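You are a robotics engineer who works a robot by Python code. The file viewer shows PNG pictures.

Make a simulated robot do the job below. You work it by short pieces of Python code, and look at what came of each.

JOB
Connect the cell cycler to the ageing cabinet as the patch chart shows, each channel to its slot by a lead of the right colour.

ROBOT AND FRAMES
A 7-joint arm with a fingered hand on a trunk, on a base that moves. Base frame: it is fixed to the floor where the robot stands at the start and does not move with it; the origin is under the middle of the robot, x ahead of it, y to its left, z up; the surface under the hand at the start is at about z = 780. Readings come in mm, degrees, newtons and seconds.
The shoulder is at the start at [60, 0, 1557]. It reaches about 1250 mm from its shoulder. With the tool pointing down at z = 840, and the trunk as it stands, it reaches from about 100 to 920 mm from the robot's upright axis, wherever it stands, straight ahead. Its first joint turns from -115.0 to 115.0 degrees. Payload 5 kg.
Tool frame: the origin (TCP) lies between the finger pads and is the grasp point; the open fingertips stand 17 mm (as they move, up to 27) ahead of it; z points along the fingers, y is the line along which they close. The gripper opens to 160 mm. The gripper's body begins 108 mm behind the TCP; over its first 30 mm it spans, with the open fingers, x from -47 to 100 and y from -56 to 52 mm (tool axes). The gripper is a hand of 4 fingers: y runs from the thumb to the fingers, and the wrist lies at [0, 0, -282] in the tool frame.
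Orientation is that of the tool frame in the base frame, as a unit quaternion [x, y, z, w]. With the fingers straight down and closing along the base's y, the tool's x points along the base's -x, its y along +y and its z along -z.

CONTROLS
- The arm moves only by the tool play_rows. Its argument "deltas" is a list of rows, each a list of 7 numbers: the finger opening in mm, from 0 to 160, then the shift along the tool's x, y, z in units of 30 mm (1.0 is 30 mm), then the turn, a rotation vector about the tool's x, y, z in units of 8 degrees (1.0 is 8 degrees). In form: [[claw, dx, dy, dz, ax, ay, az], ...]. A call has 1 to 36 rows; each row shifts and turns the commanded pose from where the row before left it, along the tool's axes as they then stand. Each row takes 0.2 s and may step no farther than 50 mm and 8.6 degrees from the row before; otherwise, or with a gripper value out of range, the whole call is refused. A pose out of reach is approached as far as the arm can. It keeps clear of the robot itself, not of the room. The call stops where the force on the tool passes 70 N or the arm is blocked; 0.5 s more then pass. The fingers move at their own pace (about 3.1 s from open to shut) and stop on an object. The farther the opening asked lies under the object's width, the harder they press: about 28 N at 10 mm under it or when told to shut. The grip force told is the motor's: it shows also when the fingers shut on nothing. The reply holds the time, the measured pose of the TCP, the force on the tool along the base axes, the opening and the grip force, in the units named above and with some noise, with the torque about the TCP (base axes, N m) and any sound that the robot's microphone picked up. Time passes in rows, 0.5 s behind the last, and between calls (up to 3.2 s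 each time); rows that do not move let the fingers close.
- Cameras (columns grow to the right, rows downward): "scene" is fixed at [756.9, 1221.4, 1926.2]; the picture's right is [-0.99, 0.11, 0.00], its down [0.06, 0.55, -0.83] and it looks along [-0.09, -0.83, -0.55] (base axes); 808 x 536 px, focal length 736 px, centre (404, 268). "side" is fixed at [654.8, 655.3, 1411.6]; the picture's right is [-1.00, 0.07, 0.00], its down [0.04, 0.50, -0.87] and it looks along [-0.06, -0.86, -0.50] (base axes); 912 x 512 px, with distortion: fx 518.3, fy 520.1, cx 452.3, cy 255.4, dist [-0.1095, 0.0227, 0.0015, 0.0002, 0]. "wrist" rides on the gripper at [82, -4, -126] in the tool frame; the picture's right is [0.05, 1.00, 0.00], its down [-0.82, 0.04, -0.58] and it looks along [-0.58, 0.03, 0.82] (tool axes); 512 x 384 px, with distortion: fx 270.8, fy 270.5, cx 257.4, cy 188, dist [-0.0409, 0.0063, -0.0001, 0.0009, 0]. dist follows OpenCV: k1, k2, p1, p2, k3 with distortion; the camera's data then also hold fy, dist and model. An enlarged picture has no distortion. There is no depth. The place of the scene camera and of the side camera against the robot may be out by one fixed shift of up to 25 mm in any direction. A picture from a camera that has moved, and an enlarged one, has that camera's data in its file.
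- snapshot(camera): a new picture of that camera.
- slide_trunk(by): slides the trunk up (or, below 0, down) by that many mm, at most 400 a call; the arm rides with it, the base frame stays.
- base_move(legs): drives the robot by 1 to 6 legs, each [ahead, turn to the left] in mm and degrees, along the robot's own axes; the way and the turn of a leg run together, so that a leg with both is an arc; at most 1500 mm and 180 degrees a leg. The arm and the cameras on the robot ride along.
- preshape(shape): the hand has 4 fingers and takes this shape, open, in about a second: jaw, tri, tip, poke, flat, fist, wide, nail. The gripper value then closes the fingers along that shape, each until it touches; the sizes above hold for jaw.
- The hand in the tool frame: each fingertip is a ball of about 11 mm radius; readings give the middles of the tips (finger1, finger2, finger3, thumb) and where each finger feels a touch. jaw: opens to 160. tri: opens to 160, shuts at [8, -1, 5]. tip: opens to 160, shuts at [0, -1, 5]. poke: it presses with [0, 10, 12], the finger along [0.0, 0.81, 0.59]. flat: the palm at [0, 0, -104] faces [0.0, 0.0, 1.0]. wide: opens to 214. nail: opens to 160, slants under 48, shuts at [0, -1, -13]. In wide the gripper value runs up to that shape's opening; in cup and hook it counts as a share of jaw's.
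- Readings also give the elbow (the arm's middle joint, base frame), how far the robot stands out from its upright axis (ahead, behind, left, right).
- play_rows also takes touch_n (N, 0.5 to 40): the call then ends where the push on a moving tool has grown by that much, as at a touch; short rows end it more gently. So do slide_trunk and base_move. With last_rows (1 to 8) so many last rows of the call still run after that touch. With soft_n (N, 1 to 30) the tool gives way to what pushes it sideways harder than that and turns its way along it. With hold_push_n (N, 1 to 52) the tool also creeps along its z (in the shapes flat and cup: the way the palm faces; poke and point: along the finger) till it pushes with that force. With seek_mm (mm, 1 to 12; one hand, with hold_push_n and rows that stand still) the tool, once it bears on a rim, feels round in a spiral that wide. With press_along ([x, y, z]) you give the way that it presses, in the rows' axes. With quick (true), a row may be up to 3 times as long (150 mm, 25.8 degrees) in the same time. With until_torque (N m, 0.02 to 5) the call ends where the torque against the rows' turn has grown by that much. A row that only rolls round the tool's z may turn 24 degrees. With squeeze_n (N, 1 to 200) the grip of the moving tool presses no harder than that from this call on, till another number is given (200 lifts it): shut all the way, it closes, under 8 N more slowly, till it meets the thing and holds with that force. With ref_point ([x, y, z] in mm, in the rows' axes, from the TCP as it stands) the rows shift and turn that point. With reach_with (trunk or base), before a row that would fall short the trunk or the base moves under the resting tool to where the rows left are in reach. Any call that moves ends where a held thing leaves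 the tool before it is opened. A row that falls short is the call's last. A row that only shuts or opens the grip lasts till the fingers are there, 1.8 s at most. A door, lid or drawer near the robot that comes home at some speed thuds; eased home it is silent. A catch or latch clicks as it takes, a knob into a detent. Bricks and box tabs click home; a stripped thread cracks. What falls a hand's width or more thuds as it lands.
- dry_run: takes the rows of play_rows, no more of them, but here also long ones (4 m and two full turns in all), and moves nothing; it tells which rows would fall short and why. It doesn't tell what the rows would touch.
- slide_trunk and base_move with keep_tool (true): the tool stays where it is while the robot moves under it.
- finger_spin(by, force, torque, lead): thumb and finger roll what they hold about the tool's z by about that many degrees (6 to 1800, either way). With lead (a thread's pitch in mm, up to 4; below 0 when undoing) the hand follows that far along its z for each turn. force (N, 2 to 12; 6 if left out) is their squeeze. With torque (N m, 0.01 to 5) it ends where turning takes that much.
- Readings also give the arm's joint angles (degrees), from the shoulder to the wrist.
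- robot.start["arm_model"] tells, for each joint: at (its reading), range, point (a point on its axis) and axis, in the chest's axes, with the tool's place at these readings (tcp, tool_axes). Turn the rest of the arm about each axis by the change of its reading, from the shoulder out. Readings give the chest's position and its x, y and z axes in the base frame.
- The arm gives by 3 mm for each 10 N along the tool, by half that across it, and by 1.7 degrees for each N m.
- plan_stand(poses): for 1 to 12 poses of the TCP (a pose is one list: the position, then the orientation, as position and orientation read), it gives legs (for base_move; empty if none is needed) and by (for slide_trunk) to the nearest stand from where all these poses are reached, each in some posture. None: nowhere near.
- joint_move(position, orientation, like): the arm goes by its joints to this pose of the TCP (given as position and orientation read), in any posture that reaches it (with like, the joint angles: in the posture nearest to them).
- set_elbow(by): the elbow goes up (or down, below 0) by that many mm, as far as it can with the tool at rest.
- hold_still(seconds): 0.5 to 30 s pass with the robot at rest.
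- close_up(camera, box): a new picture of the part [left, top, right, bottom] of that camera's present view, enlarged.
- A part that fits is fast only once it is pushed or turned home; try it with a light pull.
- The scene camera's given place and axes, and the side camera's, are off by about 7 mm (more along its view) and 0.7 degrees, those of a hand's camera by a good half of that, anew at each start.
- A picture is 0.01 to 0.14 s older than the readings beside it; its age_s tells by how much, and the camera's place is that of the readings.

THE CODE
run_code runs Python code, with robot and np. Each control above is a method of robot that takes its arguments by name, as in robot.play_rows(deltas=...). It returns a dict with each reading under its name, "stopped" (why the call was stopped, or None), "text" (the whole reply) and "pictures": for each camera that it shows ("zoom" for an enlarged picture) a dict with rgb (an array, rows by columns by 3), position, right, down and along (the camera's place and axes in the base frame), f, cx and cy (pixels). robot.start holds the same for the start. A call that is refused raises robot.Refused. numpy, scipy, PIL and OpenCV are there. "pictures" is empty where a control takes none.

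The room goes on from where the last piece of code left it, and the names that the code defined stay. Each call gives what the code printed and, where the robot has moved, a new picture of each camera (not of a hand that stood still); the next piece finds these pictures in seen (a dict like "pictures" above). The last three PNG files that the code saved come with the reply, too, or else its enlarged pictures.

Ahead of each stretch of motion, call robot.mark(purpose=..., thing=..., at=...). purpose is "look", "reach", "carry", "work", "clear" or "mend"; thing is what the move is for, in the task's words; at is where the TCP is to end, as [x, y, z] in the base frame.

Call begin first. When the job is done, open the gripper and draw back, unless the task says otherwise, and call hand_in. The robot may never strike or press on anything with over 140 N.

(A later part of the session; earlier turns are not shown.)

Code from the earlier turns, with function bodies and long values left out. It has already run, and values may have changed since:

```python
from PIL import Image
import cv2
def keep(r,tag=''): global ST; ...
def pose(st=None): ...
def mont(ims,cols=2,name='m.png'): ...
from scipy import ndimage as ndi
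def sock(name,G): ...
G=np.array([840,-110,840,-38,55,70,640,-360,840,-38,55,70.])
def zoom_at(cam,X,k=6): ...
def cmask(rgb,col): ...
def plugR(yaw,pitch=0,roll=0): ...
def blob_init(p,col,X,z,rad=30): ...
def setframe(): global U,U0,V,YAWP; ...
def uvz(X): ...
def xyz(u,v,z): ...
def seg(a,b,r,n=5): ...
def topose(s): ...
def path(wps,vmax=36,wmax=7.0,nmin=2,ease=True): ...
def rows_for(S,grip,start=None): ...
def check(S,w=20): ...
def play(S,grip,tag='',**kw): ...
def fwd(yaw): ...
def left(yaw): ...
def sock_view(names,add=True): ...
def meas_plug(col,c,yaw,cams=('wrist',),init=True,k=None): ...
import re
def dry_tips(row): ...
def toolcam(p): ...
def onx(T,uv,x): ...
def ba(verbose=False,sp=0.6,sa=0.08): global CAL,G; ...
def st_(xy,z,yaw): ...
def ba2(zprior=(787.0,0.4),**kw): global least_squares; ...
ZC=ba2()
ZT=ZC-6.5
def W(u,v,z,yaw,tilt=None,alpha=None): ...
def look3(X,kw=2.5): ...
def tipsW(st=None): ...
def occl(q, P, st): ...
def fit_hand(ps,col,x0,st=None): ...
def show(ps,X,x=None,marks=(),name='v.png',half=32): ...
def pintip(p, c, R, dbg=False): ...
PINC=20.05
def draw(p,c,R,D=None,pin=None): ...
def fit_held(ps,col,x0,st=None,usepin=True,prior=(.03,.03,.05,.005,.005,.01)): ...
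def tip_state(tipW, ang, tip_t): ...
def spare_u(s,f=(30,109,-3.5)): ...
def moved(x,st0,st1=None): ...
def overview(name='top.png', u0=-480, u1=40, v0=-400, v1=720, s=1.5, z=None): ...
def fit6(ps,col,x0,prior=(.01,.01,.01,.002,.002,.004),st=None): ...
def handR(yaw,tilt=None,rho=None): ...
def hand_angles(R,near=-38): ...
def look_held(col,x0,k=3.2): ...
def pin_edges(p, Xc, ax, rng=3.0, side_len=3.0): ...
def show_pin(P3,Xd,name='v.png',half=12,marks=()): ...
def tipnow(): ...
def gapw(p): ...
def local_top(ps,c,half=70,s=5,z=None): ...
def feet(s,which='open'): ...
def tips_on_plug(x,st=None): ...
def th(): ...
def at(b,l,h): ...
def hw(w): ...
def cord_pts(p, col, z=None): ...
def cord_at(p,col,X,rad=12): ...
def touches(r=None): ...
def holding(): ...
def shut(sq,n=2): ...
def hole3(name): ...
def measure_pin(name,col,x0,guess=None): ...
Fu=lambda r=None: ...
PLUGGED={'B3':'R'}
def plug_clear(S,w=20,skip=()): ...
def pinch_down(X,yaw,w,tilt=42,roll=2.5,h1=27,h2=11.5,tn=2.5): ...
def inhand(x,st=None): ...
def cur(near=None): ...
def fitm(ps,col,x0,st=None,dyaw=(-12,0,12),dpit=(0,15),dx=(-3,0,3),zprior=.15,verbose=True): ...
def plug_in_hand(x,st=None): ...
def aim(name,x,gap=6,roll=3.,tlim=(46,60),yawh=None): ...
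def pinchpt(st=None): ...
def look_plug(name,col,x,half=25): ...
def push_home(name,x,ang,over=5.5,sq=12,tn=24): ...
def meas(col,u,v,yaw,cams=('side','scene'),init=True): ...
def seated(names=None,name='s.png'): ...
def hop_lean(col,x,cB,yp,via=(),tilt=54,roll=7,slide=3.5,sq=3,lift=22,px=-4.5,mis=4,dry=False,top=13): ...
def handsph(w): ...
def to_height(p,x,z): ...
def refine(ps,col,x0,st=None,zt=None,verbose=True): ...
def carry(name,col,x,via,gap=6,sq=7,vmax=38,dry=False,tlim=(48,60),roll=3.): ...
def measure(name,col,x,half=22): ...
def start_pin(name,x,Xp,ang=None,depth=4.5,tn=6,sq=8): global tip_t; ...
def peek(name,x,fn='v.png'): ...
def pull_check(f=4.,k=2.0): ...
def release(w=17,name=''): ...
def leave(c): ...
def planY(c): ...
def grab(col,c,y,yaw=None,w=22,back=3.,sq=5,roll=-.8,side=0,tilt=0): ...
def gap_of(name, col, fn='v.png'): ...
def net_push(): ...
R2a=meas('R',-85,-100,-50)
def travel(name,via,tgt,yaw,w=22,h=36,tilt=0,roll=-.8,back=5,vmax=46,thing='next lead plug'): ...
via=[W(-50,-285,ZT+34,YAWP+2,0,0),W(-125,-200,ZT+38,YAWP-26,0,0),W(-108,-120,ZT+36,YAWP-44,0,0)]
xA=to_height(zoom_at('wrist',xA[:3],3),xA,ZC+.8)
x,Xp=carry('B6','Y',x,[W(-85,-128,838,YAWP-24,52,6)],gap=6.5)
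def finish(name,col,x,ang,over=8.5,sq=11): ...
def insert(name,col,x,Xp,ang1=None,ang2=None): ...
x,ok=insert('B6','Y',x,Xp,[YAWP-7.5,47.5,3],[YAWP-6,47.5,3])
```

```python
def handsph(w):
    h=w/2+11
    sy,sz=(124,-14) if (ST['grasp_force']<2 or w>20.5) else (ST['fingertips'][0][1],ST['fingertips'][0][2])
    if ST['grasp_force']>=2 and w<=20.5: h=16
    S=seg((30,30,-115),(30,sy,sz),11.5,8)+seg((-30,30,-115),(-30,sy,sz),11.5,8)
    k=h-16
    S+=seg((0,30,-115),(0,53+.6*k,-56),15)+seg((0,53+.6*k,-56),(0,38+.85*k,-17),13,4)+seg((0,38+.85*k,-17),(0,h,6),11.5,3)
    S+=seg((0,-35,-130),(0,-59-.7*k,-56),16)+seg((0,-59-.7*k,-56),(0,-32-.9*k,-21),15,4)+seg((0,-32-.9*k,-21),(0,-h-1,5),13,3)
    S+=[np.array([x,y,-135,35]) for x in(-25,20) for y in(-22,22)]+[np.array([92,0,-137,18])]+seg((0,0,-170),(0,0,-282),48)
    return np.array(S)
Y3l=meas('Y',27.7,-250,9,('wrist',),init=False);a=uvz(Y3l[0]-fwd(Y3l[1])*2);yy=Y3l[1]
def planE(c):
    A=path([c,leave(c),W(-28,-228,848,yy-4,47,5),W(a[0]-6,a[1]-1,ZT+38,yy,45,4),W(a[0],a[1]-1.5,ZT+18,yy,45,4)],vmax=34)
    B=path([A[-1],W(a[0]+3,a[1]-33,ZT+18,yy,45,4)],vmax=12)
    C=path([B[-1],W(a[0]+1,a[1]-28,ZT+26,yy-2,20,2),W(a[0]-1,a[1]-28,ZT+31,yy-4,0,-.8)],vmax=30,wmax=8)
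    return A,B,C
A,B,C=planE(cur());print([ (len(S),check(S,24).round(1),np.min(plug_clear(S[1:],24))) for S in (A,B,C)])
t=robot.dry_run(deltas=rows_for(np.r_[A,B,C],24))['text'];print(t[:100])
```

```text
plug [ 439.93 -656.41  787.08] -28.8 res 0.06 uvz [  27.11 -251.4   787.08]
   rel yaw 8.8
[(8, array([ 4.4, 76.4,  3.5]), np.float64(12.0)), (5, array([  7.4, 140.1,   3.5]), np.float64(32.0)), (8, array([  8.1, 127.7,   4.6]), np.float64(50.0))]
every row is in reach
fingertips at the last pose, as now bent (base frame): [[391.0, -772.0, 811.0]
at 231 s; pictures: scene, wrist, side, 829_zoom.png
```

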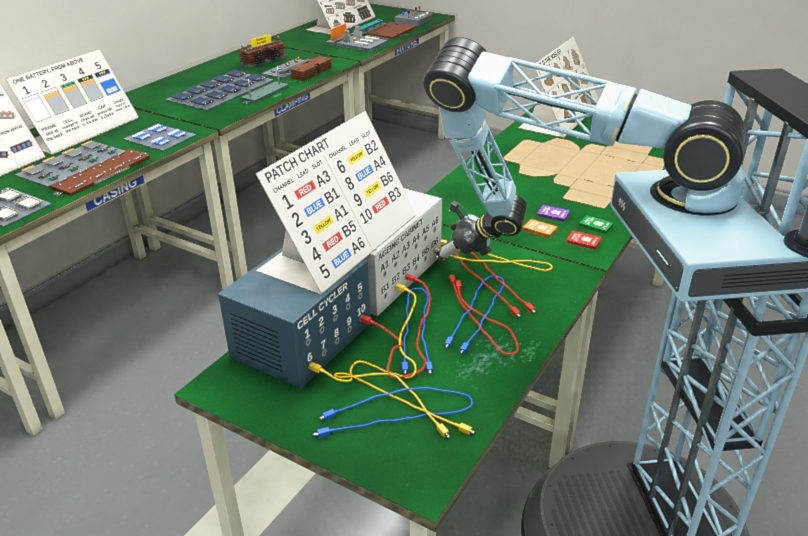

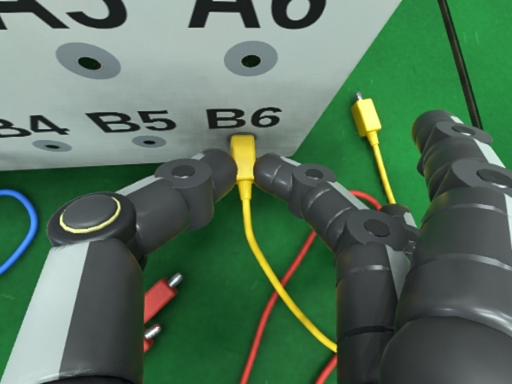

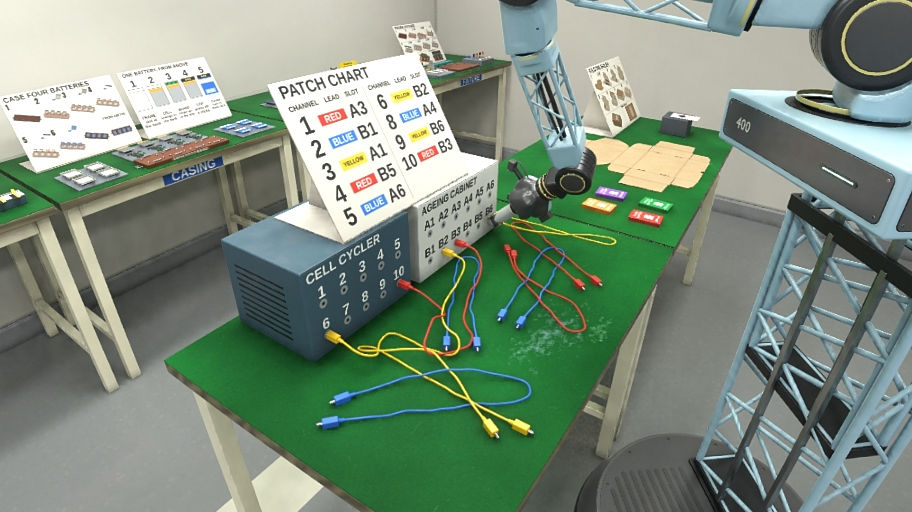

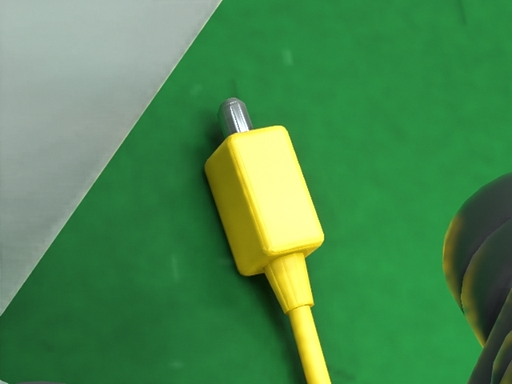

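```python
release(19,'B6');A,B,C=planE(cur())
robot.mark(purpose='reach',thing='yellow lead, other plug',at=topose(A[-1])[0].tolist())
r=play(A,np.r_[19,np.full(len(A)-1,24)],'reach');th()
robot.mark(purpose='work',thing='yellow lead plug, eased away from the cabinet',at=topose(C[-1])[0].tolist())
r=play(np.r_[B,C],24,'ease')
p=zoom_at('wrist',xyz(28,-278,ZC),3);c0=blob_init(p,'Y',xyz(28,-278,ZC),ZC);Y3l=meas('Y',*uvz(c0)[:2],0,('wrist',),init=False);mont(Y3l[2],1,'m.png')
print(check([np.r_[Y3l[0][:2]-5*fwd(Y3l[1])[:2],ZT+13,Y3l[1],0,-.8]],24))
```

```text
t 232.8 stopped: None | pinch [ 462.64 -548.5   823.2   -43.99   47.68    2.92] uvz [ -20.78 -152.06  823.2 ] | F [-0.2, -0.5, -0.2] T [0.02, 0.0, -0.01] | w 19.7 0.2 | q [29.7, 78.0, -26.8, 115.9, -11.2, -60.4, 118.2]
    fingertips: [[30.9, 117.6, -7.6], [0.2, 20.2, 6.3], [-30.3, 116.6, -8.0], [0.2, -22.2, 4.1]]
    joints allow a turn about the tool's z of: [150.0, -110.0]
t 235.0 stopped: None | pinch [ 436.91 -657.29  798.94  -28.78   45.15    3.8 ] uvz [  25.25 -253.94  798.94] | F [0.4, -0.5, -0.3] T [-0.01, -0.04, 0.01] | w 25.5 0.0 | q [40.1, 84.0, -34.6, 99.1, -36.1, -61.4, 123.2]
    fingertips: [[29.9, 125.8, -15.5], [-0.7, 22.3, 5.5], [-30.2, 121.9, -12.5], [0.9, -24.8, 3.6]]
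    joints allow a turn about the tool's z of: [150.0, -110.0]
   tip heights [62.42 19.13 17.53 18.48]
t 240.2 stopped: None | pinch [ 420.14 -677.14  812.2   -32.88   -0.01   -0.83] uvz [  24.08 -279.9   812.2 ] | F [-0.4, -0.2, -0.2] T [-0.01, -0.03, 0.02] | w 25.3 0.1 | q [78.0, 76.2, 25.8, 75.6, -42.0, 38.0, 87.1]
    fingertips: [[29.9, 125.8, -15.5], [-0.7, 22.3, 5.5], [-30.2, 121.9, -12.5], [0.9, -24.8, 3.6]]
    joints allow a turn about the tool's z of: [150.0, -270.0]
plug [ 430.61 -670.51  787.08] -36.9 res 0.03 uvz [  28.33 -268.26  787.08]
   rel yaw 0.7
[ -2.72 123.81   0.38]
at 240 s; pictures: scene, wrist, side, m.png
```

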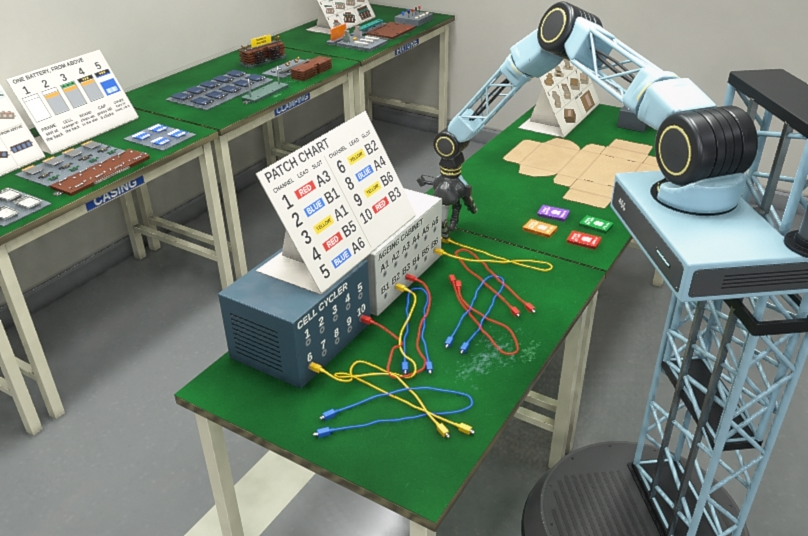

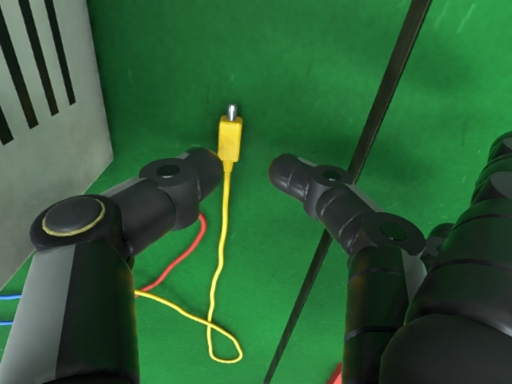

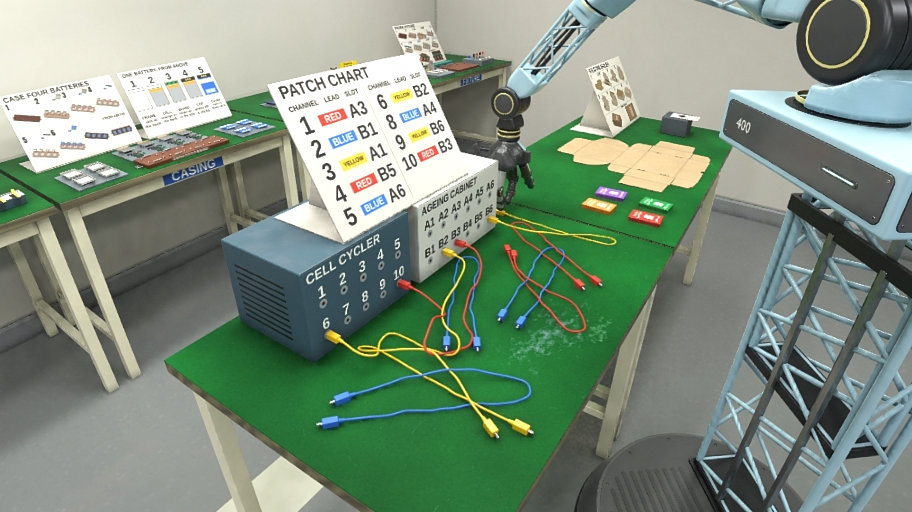

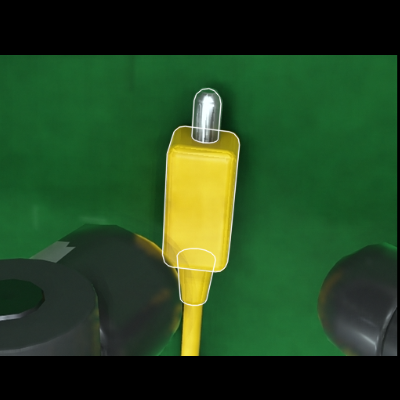

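```python
xA=grab('Y',Y3l[0],Y3l[1],Y3l[1]+2,w=24,back=6,side=-4,roll=-1.4)
R2a=meas('R',-88.7,-91.3,-50)
```

```text
t 242.2 stopped: stopped in row 7: the force on the tool changed by as much as was asked; the commanded pose now lies on the row's line, as far along as the tool got | pinch [ 425.25 -671.01  794.    -34.81   -0.12   -1.16] uvz [  24.39 -271.92  794.  ] | F [-0.2, 0.3, 1.6] T [-0.03, 0.03, 0.0] | w 23.9 0.1 | q [76.9, 77.7, 24.8, 74.6, -41.0, 37.1, 88.4]
    fingertips: [[29.9, 125.8, -15.5], [-0.6, 22.4, 5.7], [-30.2, 121.9, -12.5], [0.9, -24.8, 3.6]]
    touch: [-, [1.1, 20.5, 18.7], -, -]
    joints allow a turn about the tool's z of: [140.0, -270.0]
   tip heights [31.5  12.47 28.71 15.52]
t 244.6 stopped: None | pinch [ 424.34 -670.9   792.3   -34.81   -0.23   -1.13] uvz [  23.6 -272.4  792.3] | F [-1.0, -0.4, 2.3] T [-0.01, -0.01, 0.0] | w 10.6 5.1 | q [76.9, 77.8, 24.7, 74.6, -40.9, 37.1, 88.4]
    mean force: [-1.0, 0.29, 3.0]
    fingertips: [[30.4, 101.0, 1.5], [0.0, 13.4, 5.9], [-29.9, 109.0, -2.0], [0.3, -18.4, 4.1]]
    touch: [-, [1.3, 8.2, 11.3], -, [0.2, -8.5, 4.8]]
    joints allow a turn about the tool's z of: [140.0, -270.0]
   tip heights [13.31 10.76 16.89 13.18]
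holding True
refined [  30.37 -269.77  787.08] above flat 0.0 yaw,pitch,roll [0.7 1.7 1.8] pin score 1.0
finger, thumb in plug frame [ -6.17 -15.77   4.93] [-6.97 16.04  6.39] mid [-6.57  0.13  5.66]
mismatch -2.1
plug [ 444.19 -459.    787.08] -88.5 res 0.11 uvz [-90.02 -92.44 787.08]
   rel yaw -50.9
at 245 s; pictures: scene, wrist, side, v.png
```

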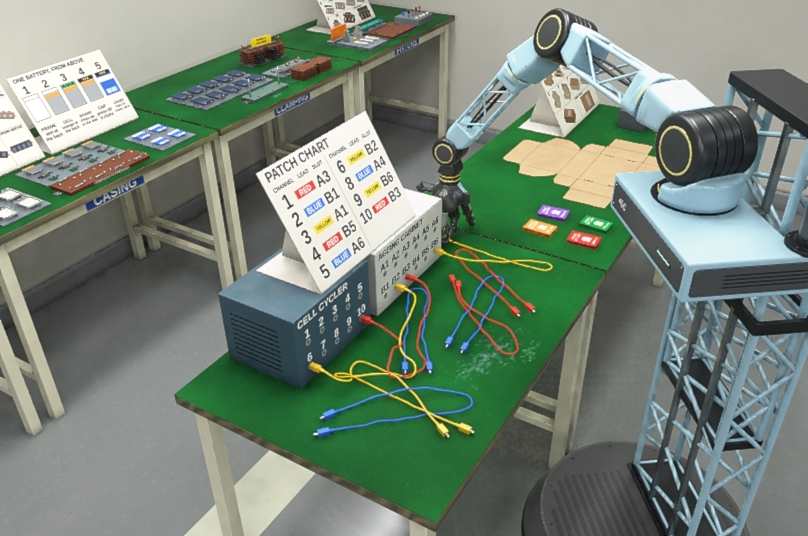

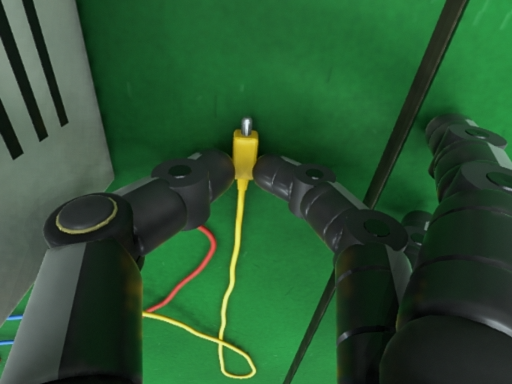

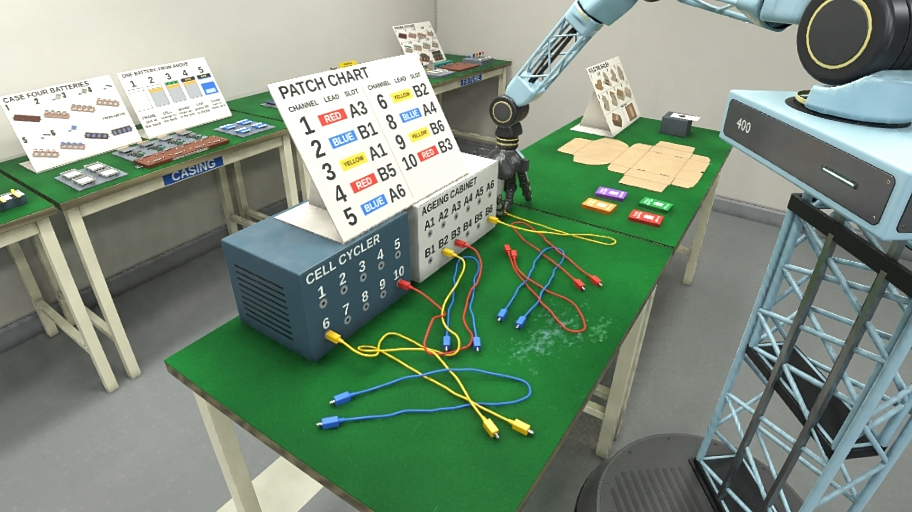

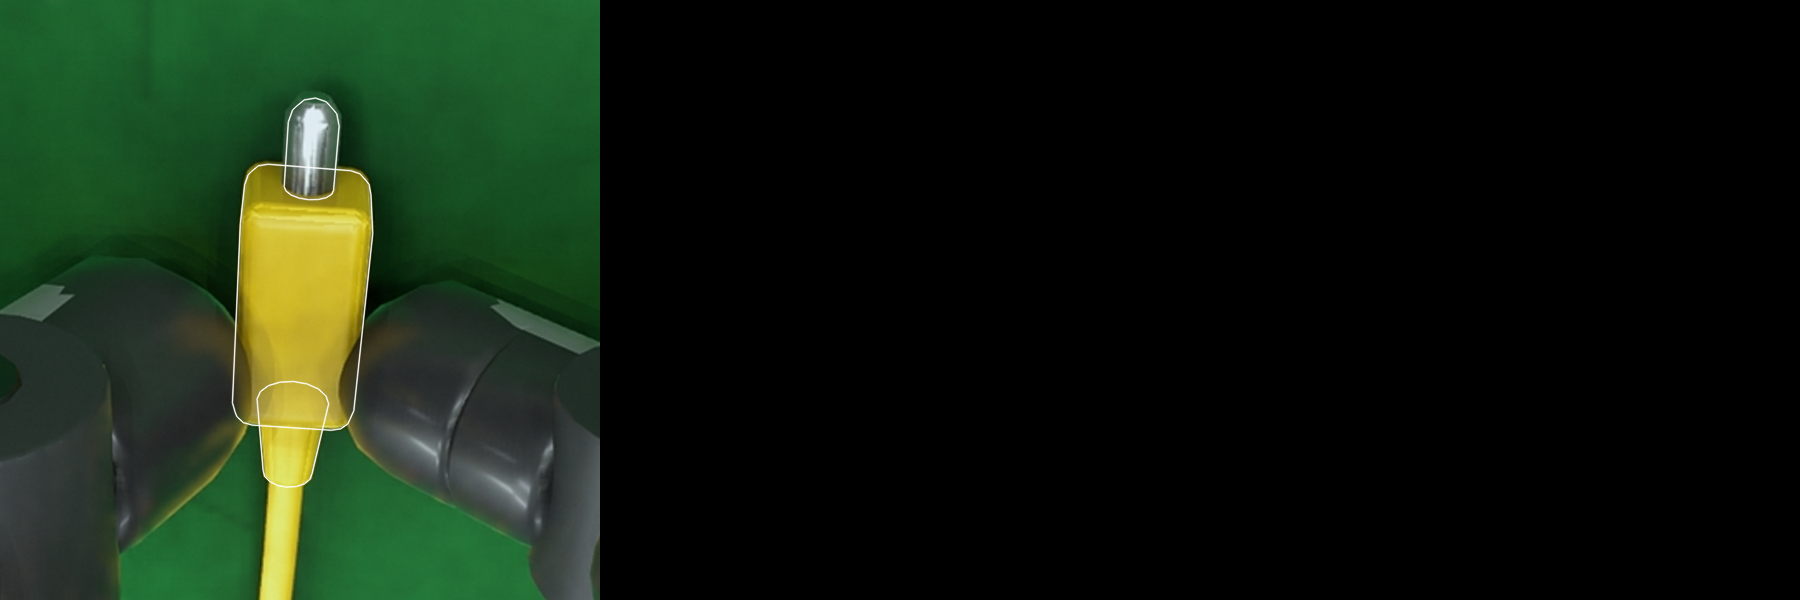

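```python
via=[W(-55,-275,ZT+38,YAWP-3,0,0),W(-128,-205,ZT+46,YAWP-28,0,0),W(-110,-122,ZT+38,YAWP-45,0,0)]
x=hop_lean('Y',xA,R2a[0],YAWP-47,via,px=-6.5,mis=0,roll=8,slide=3.2)
if x is not None:
    x,Xp=carry('9','Y',x,[W(-125,-30,862,YAWP-30,53,7),W(-135,150,878,YAWP-12,52,6),W(-95,262,862,YAWP-7,51,5)],gap=6.5)
```

```text
rows 13 7 clear [ 0.85 41.56 10.13] [24.14 54.33  2.5 ] plugged 34.0
t 247.6 stopped: None | pinch [ 440.1  -456.61  805.7   -82.13    0.16    0.01] uvz [-94.72 -93.04 805.7 ] | F [-0.8, -2.6, 4.3] T [0.0, 0.02, -0.03] | w 10.7 5.3 | q [53.9, 64.5, 4.6, 105.4, -22.8, 10.8, 142.7]
    fingertips: [[30.4, 101.0, 1.5], [0.0, 13.4, 5.9], [-29.9, 109.0, -2.0], [-0.5, -18.5, 3.2]]
    touch: [-, [-0.2, 5.6, 6.2], -, [-0.3, -6.1, 4.9]]
    joints allow a turn about the tool's z of: [110.0, -360.0]
t 250.0 stopped: None | pinch [ 440.58 -452.83  800.78  -84.65   54.08    7.74] uvz [-96.65 -89.75 800.78] | F [-0.2, -0.6, 0.3] T [0.04, 0.01, -0.02] | w 7.2 3.1 | q [-11.2, 92.1, -37.3, 114.8, 45.6, -23.0, 137.9]
    fingertips: [[30.2, 109.6, -3.8], [0.9, 10.7, 4.9], [-29.6, 110.8, -3.5], [-0.6, -15.7, 3.4]]
    touch: [-, [0.4, 5.7, 4.4], -, [-1.0, -8.4, 5.1]]
    joints allow a turn about the tool's z of: [130.0, -140.0]
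   tip heights [64.42 22.53 16.42 18.65]
holding True
refined [-87.85 -97.01 800.28] above flat 13.2 yaw,pitch,roll [-44.6   5.7  -2.6] pin score 0.98
finger, thumb in plug frame [-11.19 -11.66   3.44] [-12.56  14.66   0.84] mid [-11.87   1.5    2.14]
mismatch 2.4
aim: tilt 48.0 hand yaw -3.0 plug yaw -1.4 pitch -0.2 pinch [-40.4 271.6 824.1]
15 [21.12 79.24 19.29] plugged 17.0
t 253.6 stopped: None | pinch [ 704.71 -202.64  823.91  -40.3    47.78    3.28] uvz [-40.15 269.64 823.91] | F [0.9, 0.1, -0.7] T [-0.02, 0.04, 0.01] | w 6.8 6.9 | q [-22.2, 79.2, -29.3, 112.9, 24.1, -35.8, 128.5]
    fingertips: [[29.4, 95.8, 4.7], [0.8, 10.7, 5.6], [-30.4, 98.5, 3.5], [-0.6, -15.2, 2.3]]
    touch: [-, [0.0, 4.8, 5.4], -, [0.2, -7.6, 3.9]]
    joints allow a turn about the tool's z of: [150.0, -120.0]
holding False F uvz [ 0.65  0.63 -0.7 ]
at 254 s; pictures: scene, wrist, side, v.png
```

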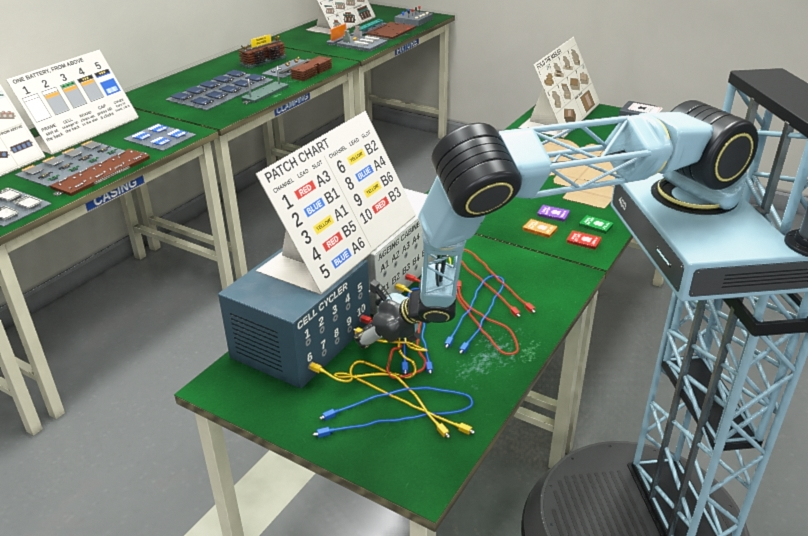

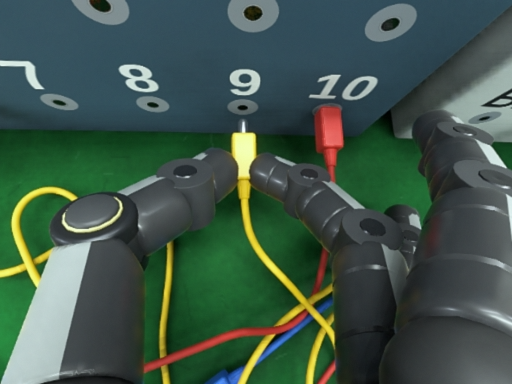

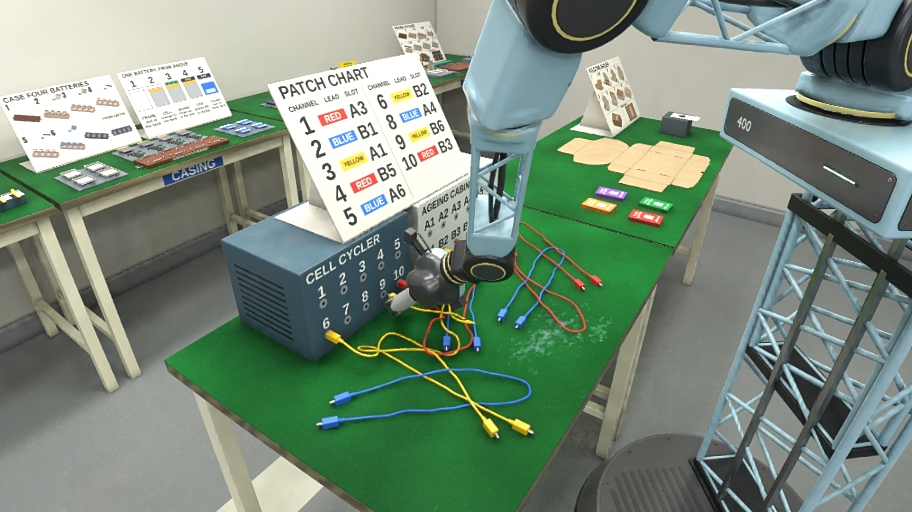

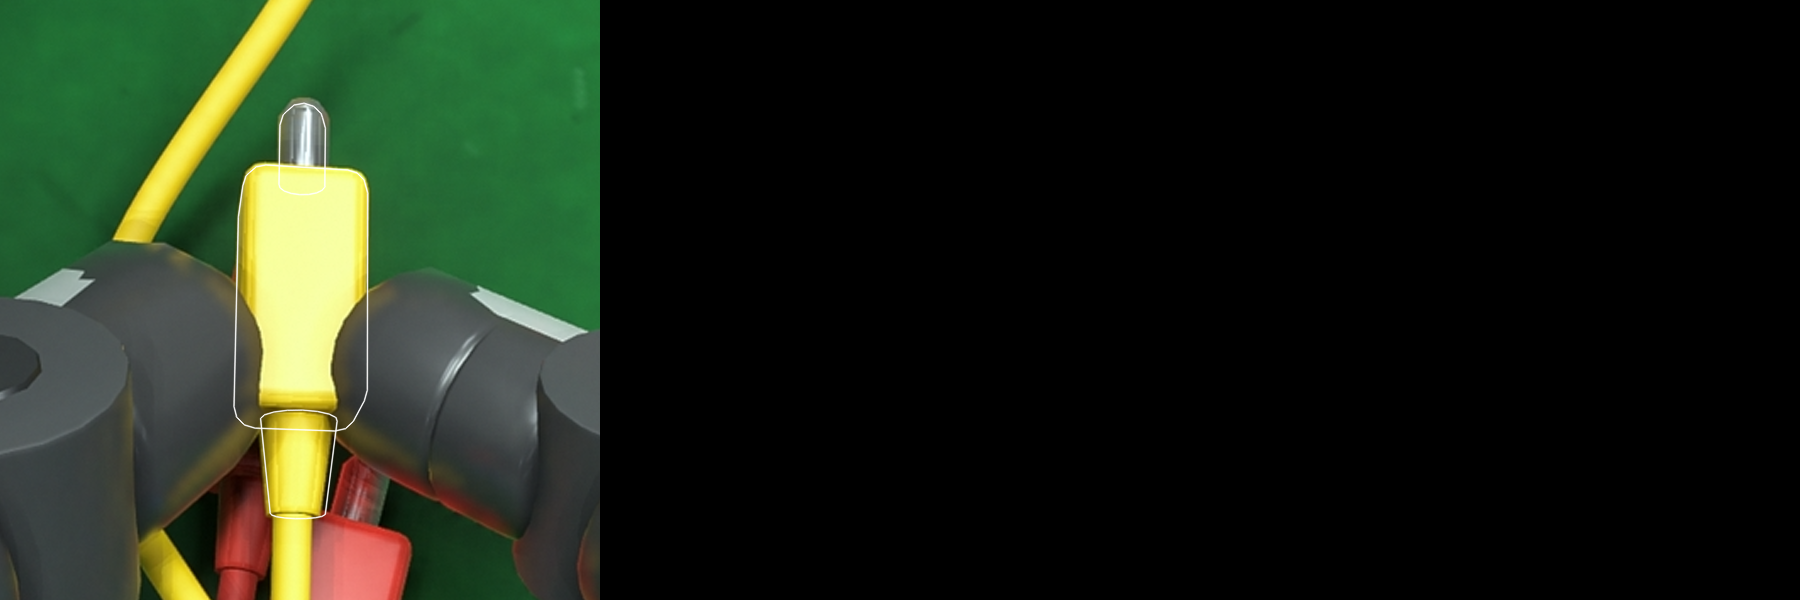

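```python
def holding():
    t=touches();f=np.array(ST['fingertips']);return t[1] is not None and t[3] is not None and 22.5<f[1,1]-f[3,1]<37
x=np.r_[pinchpt()+U*11.5+[0,0,-2],YAWP-1,0,0]
x,Xp=measure('9','Y',x);print(re.search('elbow.*',ST['text']).group(0))
```

```text
pin centre - hole [-11.51   1.2    6.71] yaw,pitch [ 3.5 12.3] dt -1.6 each [-1.4 -2. ] [29. 32.] [74, 80] view off [-1.2  0.4 -0.7]
finger, thumb in plug frame [ -9.31 -12.53   0.55] [-9.92 13.46  3.33] mid [-9.62  0.46  1.94]
elbow: [528.7, 168.8, 1424.1]
at 257 s; pictures: v.png
```

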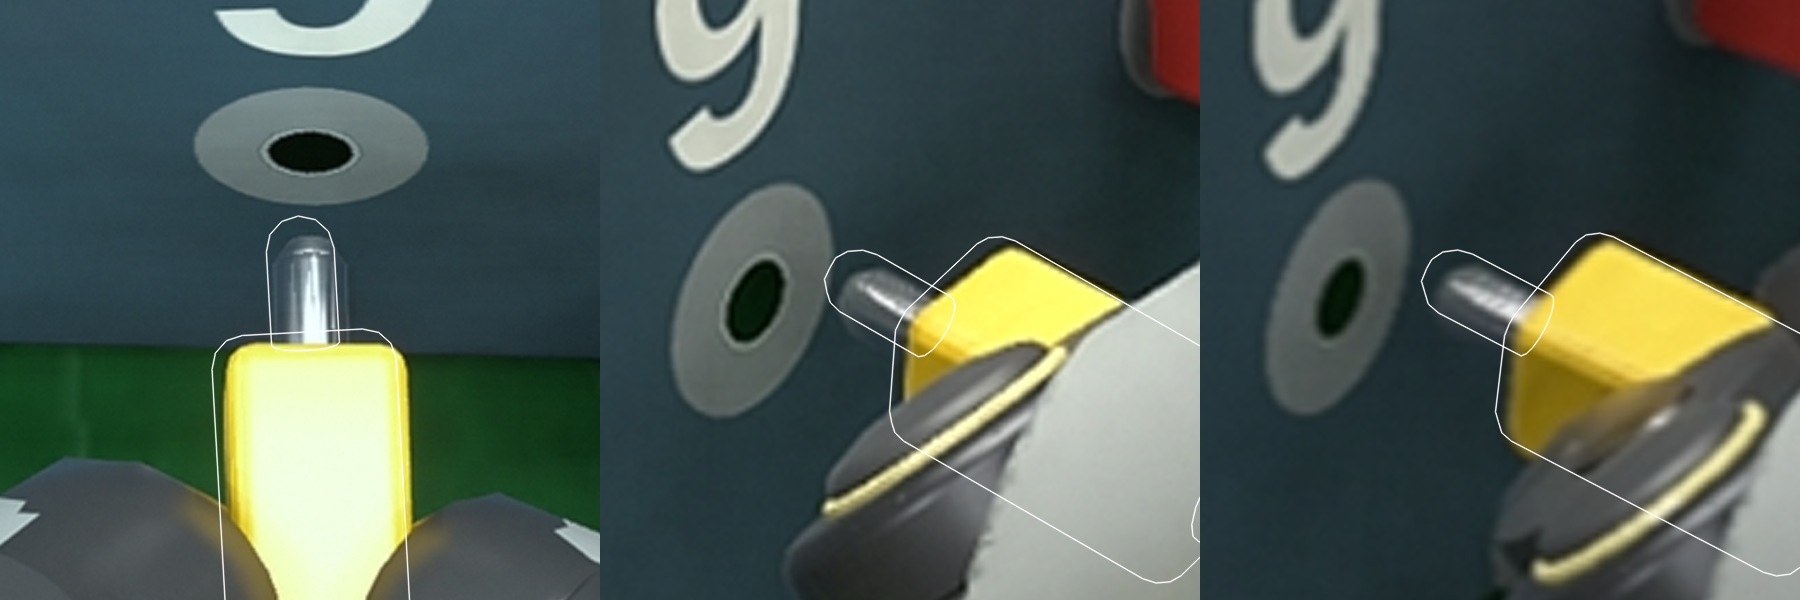

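```python
def contour_pts(p,col):
    s=ndi.gaussian_filter(cmask(p['rgb'],col),0.6);m=s>0
    lab,n=ndi.label(~m);sz=np.bincount(lab.ravel());br=np.bincount(lab.ravel(),p['rgb'].min(2).ravel().astype(float))/np.maximum(sz,1)
    edge=np.zeros(n+1,bool);edge[np.r_[lab[0],lab[-1],lab[:,0],lab[:,-1]]]=True
    small=((sz<150)|((br>150)&~edge))[lab]&(lab>0)
    s[small]=np.maximum(s[small],5);P=[]
    a,b=s[:,:-1],s[:,1:];y,x=np.nonzero((a>0)!=(b>0));P.append(np.c_[x+a[y,x]/(a[y,x]-b[y,x]),y])
    a,b=s[:-1],s[1:];y,x=np.nonzero((a>0)!=(b>0));P.append(np.c_[x,y+a[y,x]/(a[y,x]-b[y,x])])
    return np.concatenate(P)
r=keep(robot.hold_still(seconds=.5),'read') if False else None
p=zoom_at('wrist',x[:3]+4*U,3.2);P=contour_pts(p,'Y');im=cv2.resize(p['rgb'],None,fx=2,fy=2)
for a,b in P: cv2.circle(im,(int(2*a),int(2*b)),1,(255,0,255),-1)
Image.fromarray(im).save('m.png');print(p['position'],pose()[0]+pose()[1]@np.array([82,-4,-126]))
x,Xp=measure('9','Y',np.r_[x[:3]-V*.7-U*1,YAWP+1,8,0])
```

```text
[ 680.2 -164.9  972.5] [ 680.73 -165.91  972.33]
pin centre - hole [-12.24   1.04   6.  ] yaw,pitch [2.6 9.9] dt 0.6 each [0.8 0.2] [51. 55.] [74, 76] view off [-1.2  0.4 -0.7]
finger, thumb in plug frame [ -8.32 -12.79  -0.16] [-9.33 13.19  2.57] mid [-8.83  0.2   1.2 ]
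at 257 s; pictures: m.png, v.png
```

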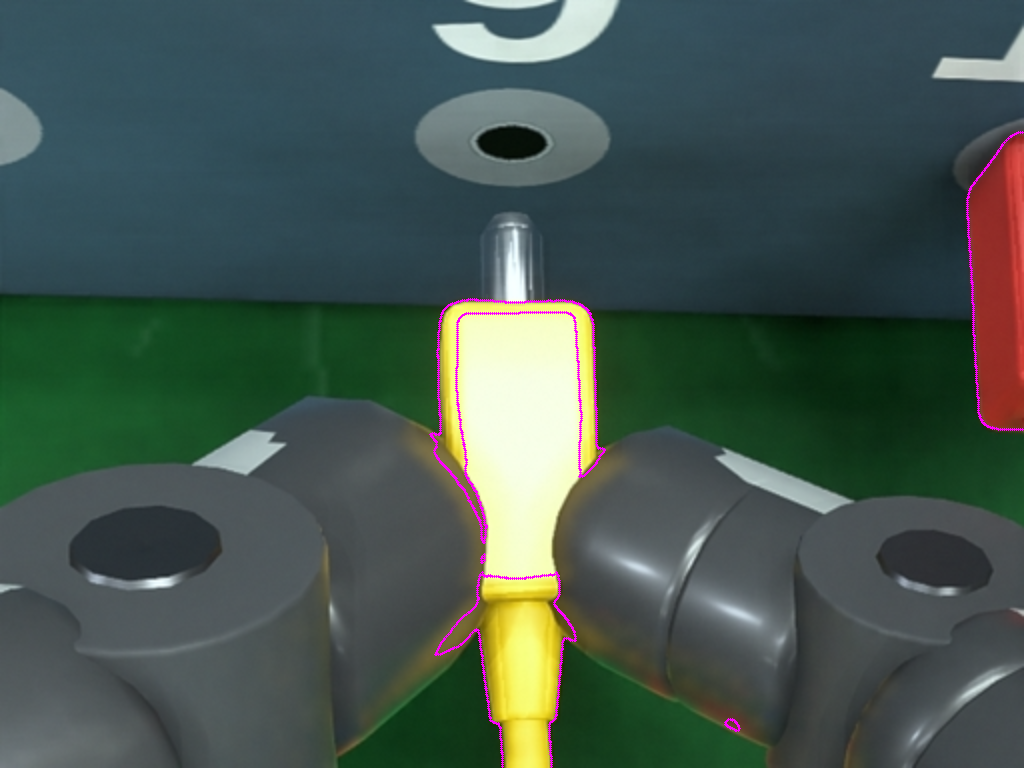

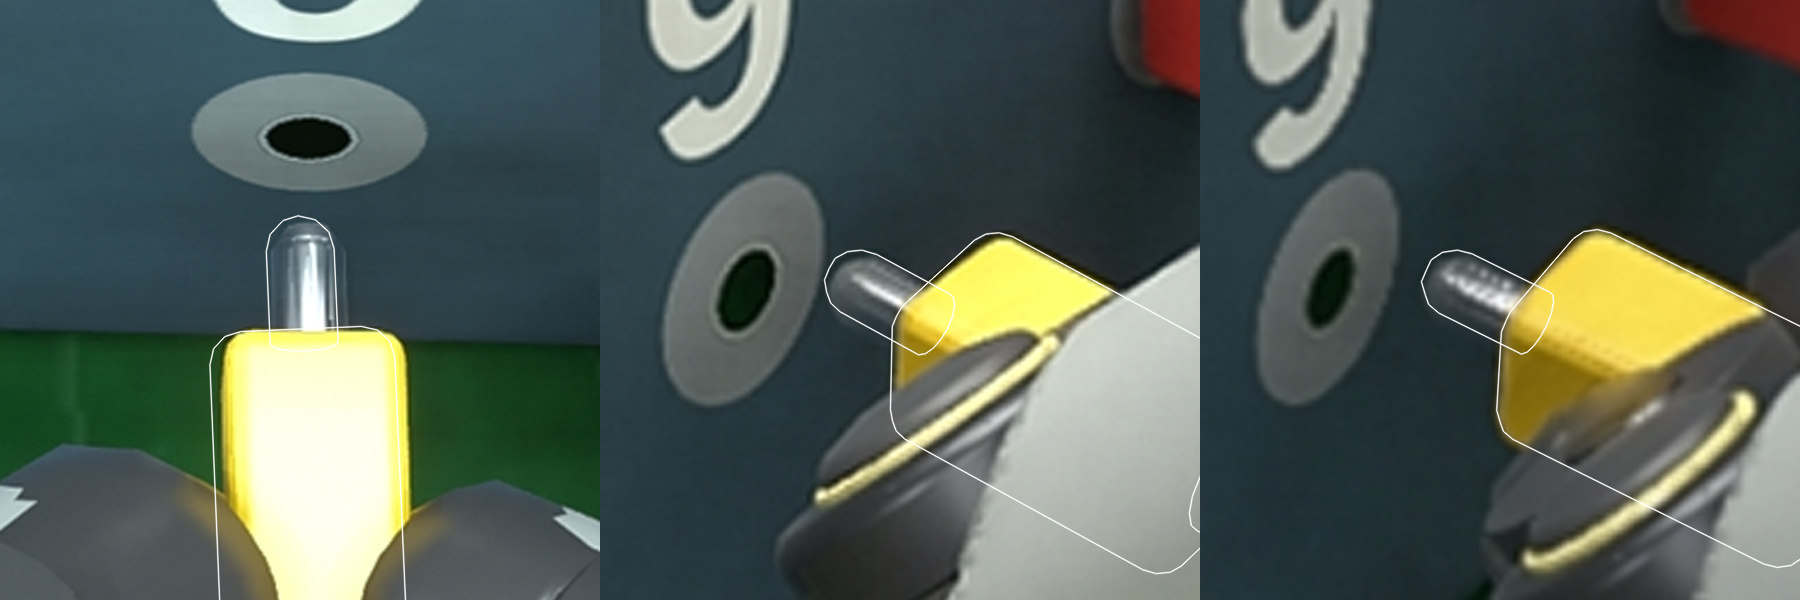

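```python
def contour_pts(p,col):
    s=ndi.gaussian_filter(cmask(p['rgb'],col),0.6);m=s>0
    if col=='Y':
        br=(p['rgb'][...,0]>225)&(p['rgb'][...,1]>225);cl=cv2.morphologyEx(m.astype(np.uint8),cv2.MORPH_CLOSE,cv2.getStructuringElement(cv2.MORPH_ELLIPSE,(91,91)))>0
        f=br&cl&~m;f=ndi.binary_dilation(f,iterations=1)&(f|m);s[f]=np.maximum(s[f],20);m=s>0
    lab,n=ndi.label(~m);sz=np.bincount(lab.ravel());br=np.bincount(lab.ravel(),p['rgb'].min(2).ravel().astype(float))/np.maximum(sz,1)
    edge=np.zeros(n+1,bool);edge[np.r_[lab[0],lab[-1],lab[:,0],lab[:,-1]]]=True
    small=((sz<150)|((br>150)&~edge))[lab]&(lab>0)
    s[small]=np.maximum(s[small],5);P=[]
    a,b=s[:,:-1],s[:,1:];y,x=np.nonzero((a>0)!=(b>0));P.append(np.c_[x+a[y,x]/(a[y,x]-b[y,x]),y])
    a,b=s[:-1],s[1:];y,x=np.nonzero((a>0)!=(b>0));P.append(np.c_[x,y+a[y,x]/(a[y,x]-b[y,x])])
    return np.concatenate(P)
x,Xp=measure('9','Y',np.r_[x[:3]-V*.7,YAWP+0,9,0])
```

```text
pin centre - hole [-12.56   0.38   3.98] yaw,pitch [1.3 2. ] dt 0.0 each [ 0.2 -0.2] [62. 49.] [76, 77] view off [-1.2  0.4 -0.7]
finger, thumb in plug frame [ -7.52 -12.73  -0.43] [-9.1  13.36 -1.11] mid [-8.31  0.32 -0.77]
at 257 s; pictures: v.png
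```

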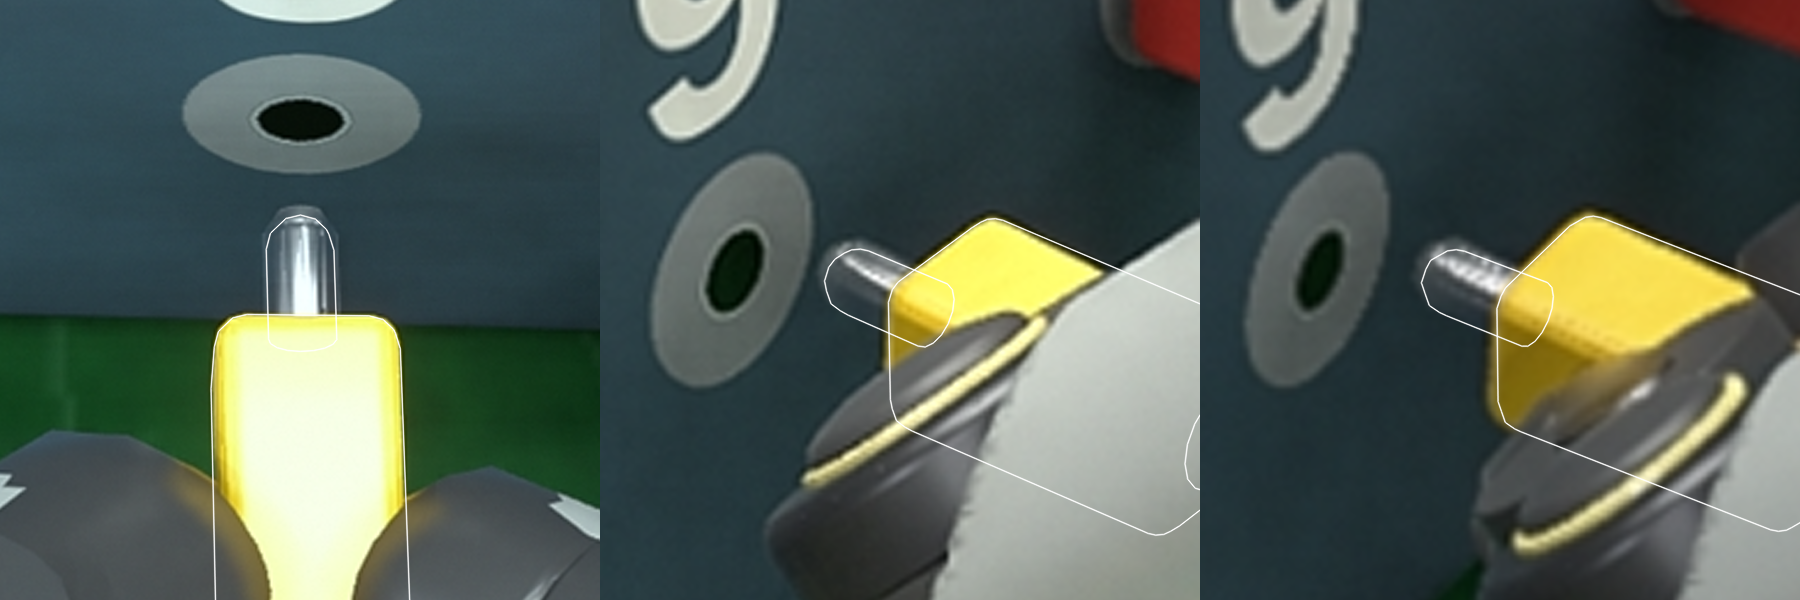

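```python
g=Xp+U*.4+[0,0,1.2]
_,Xq=measure_pin('9','Y',x,g)
```

```text
fit6 [-33.48 272.19 824.86] above flat 37.8 yaw,pitch,roll [ 1.78 11.79  0.47] [324, 82, 56] 0.061
pin centre - hole [-12.52   0.21   4.59] ray misses [0.56 0.43 0.78] scores 0.9 [0.81, 0.69] dt 0.0 view offset [-1.25  0.38 -0.7 ]
at 257 s; pictures: v.png
```

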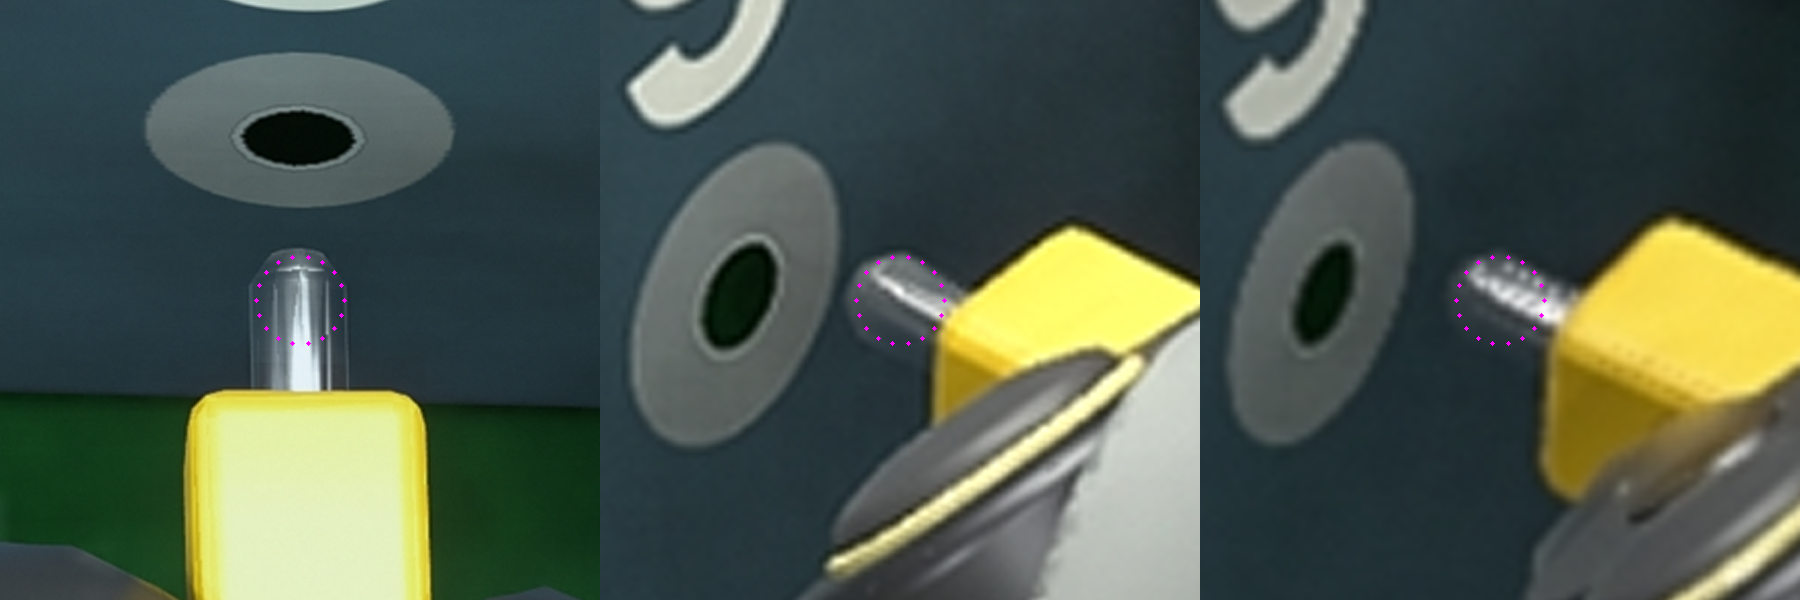

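```python
Xp=sock('9',G)-U*12.0+V*.3+[0,0,4.8];x=np.r_[Xp-plugR(YAWP+1.4,9)[:,0]*PINC,YAWP+1.4,9,0]
x,ok=insert('9','Y',x,Xp,[YAWP-4.5,42,3],[YAWP-6,48,3])
```

```text
t 257.7 stopped: None | pinch [ 712.06 -206.2   823.06  -42.48   42.37    2.65] uvz [-32.15 271.32 823.06] | F [-0.7, -0.6, -0.7] T [0.03, 0.02, 0.05] | w 6.7 6.8 | q [-18.8, 76.0, -28.3, 111.2, 19.4, -28.9, 129.3]
    fingertips: [[29.4, 95.8, 4.7], [0.3, 11.5, 5.7], [-30.4, 98.5, 3.5], [-0.6, -15.2, 2.3]]
    touch: [-, [0.4, 6.0, 4.8], -, [0.3, -7.4, 3.4]]
    joints allow a turn about the tool's z of: [150.0, -140.0]
tip-hole [-1.13  0.67  1.51]
t 259.2 stopped: None | pinch [ 715.03 -208.77  823.02  -41.9    41.68    3.13] uvz [-28.23 271.1  823.02] | F [-2.9, 2.0, 0.0] T [0.0, 0.01, 0.04] | w 6.4 8.5 | q [-17.9, 75.8, -28.1, 110.5, 18.4, -27.9, 128.7]
    fingertips: [[29.4, 95.8, 4.7], [-0.2, 10.4, 5.1], [-30.4, 98.5, 3.5], [-0.6, -15.2, 2.3]]
    touch: [-, [0.6, 5.5, 4.7], -, [0.4, -7.7, 4.6]]
    joints allow a turn about the tool's z of: [150.0, -150.0]
F uvz [-3.52 -0.19  0.  ] tip-hole (rigid) [2.78 0.75 1.07] spare u -2.7
side [ 0.   -0.3   0.74] go 14.3
t 260.5 stopped: None | pinch [ 724.84 -216.21  823.21  -43.98   47.77    3.05] uvz [-15.92 271.19 823.21] | F [-6.6, 4.2, 0.1] T [-0.02, -0.02, -0.19] | w 5.6 10.6 | q [-22.2, 79.9, -31.0, 109.2, 26.8, -30.5, 128.6]
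    fingertips: [[28.8, 96.1, 3.8], [-0.2, 10.4, 5.1], [-29.5, 94.6, 4.1], [-0.5, -14.5, 3.2]]
    touch: [[36.1, 90.2, 8.8], [0.5, 5.5, 4.0], -, [0.3, -7.1, 3.5]]
    joints allow a turn about the tool's z of: [150.0, -130.0]
F uvz [-7.79 -0.7   0.1 ]
net 6.1
t 261.1 stopped: None | pinch [ 725.35 -216.3   823.1   -43.89   47.69    2.97] uvz [-15.47 271.43 823.1 ] | F [-14.2, 12.4, 0.4] T [0.02, -0.01, -0.1] | w 5.8 11.0 | q [-22.0, 79.8, -30.9, 109.0, 26.6, -30.3, 128.5]
    fingertips: [[28.9, 96.9, 4.7], [-0.2, 10.4, 5.1], [-29.5, 94.6, 4.1], [-0.5, -14.5, 3.2]]
    touch: [[34.6, 90.6, 9.1], [-0.5, 5.5, 3.6], -, [2.5, -10.9, 10.2]]
    joints allow a turn about the tool's z of: [150.0, -130.0]
F uvz [-18.82   1.15   0.4 ] net 18.1
at 261 s; pictures: scene, wrist, side, m.png
```

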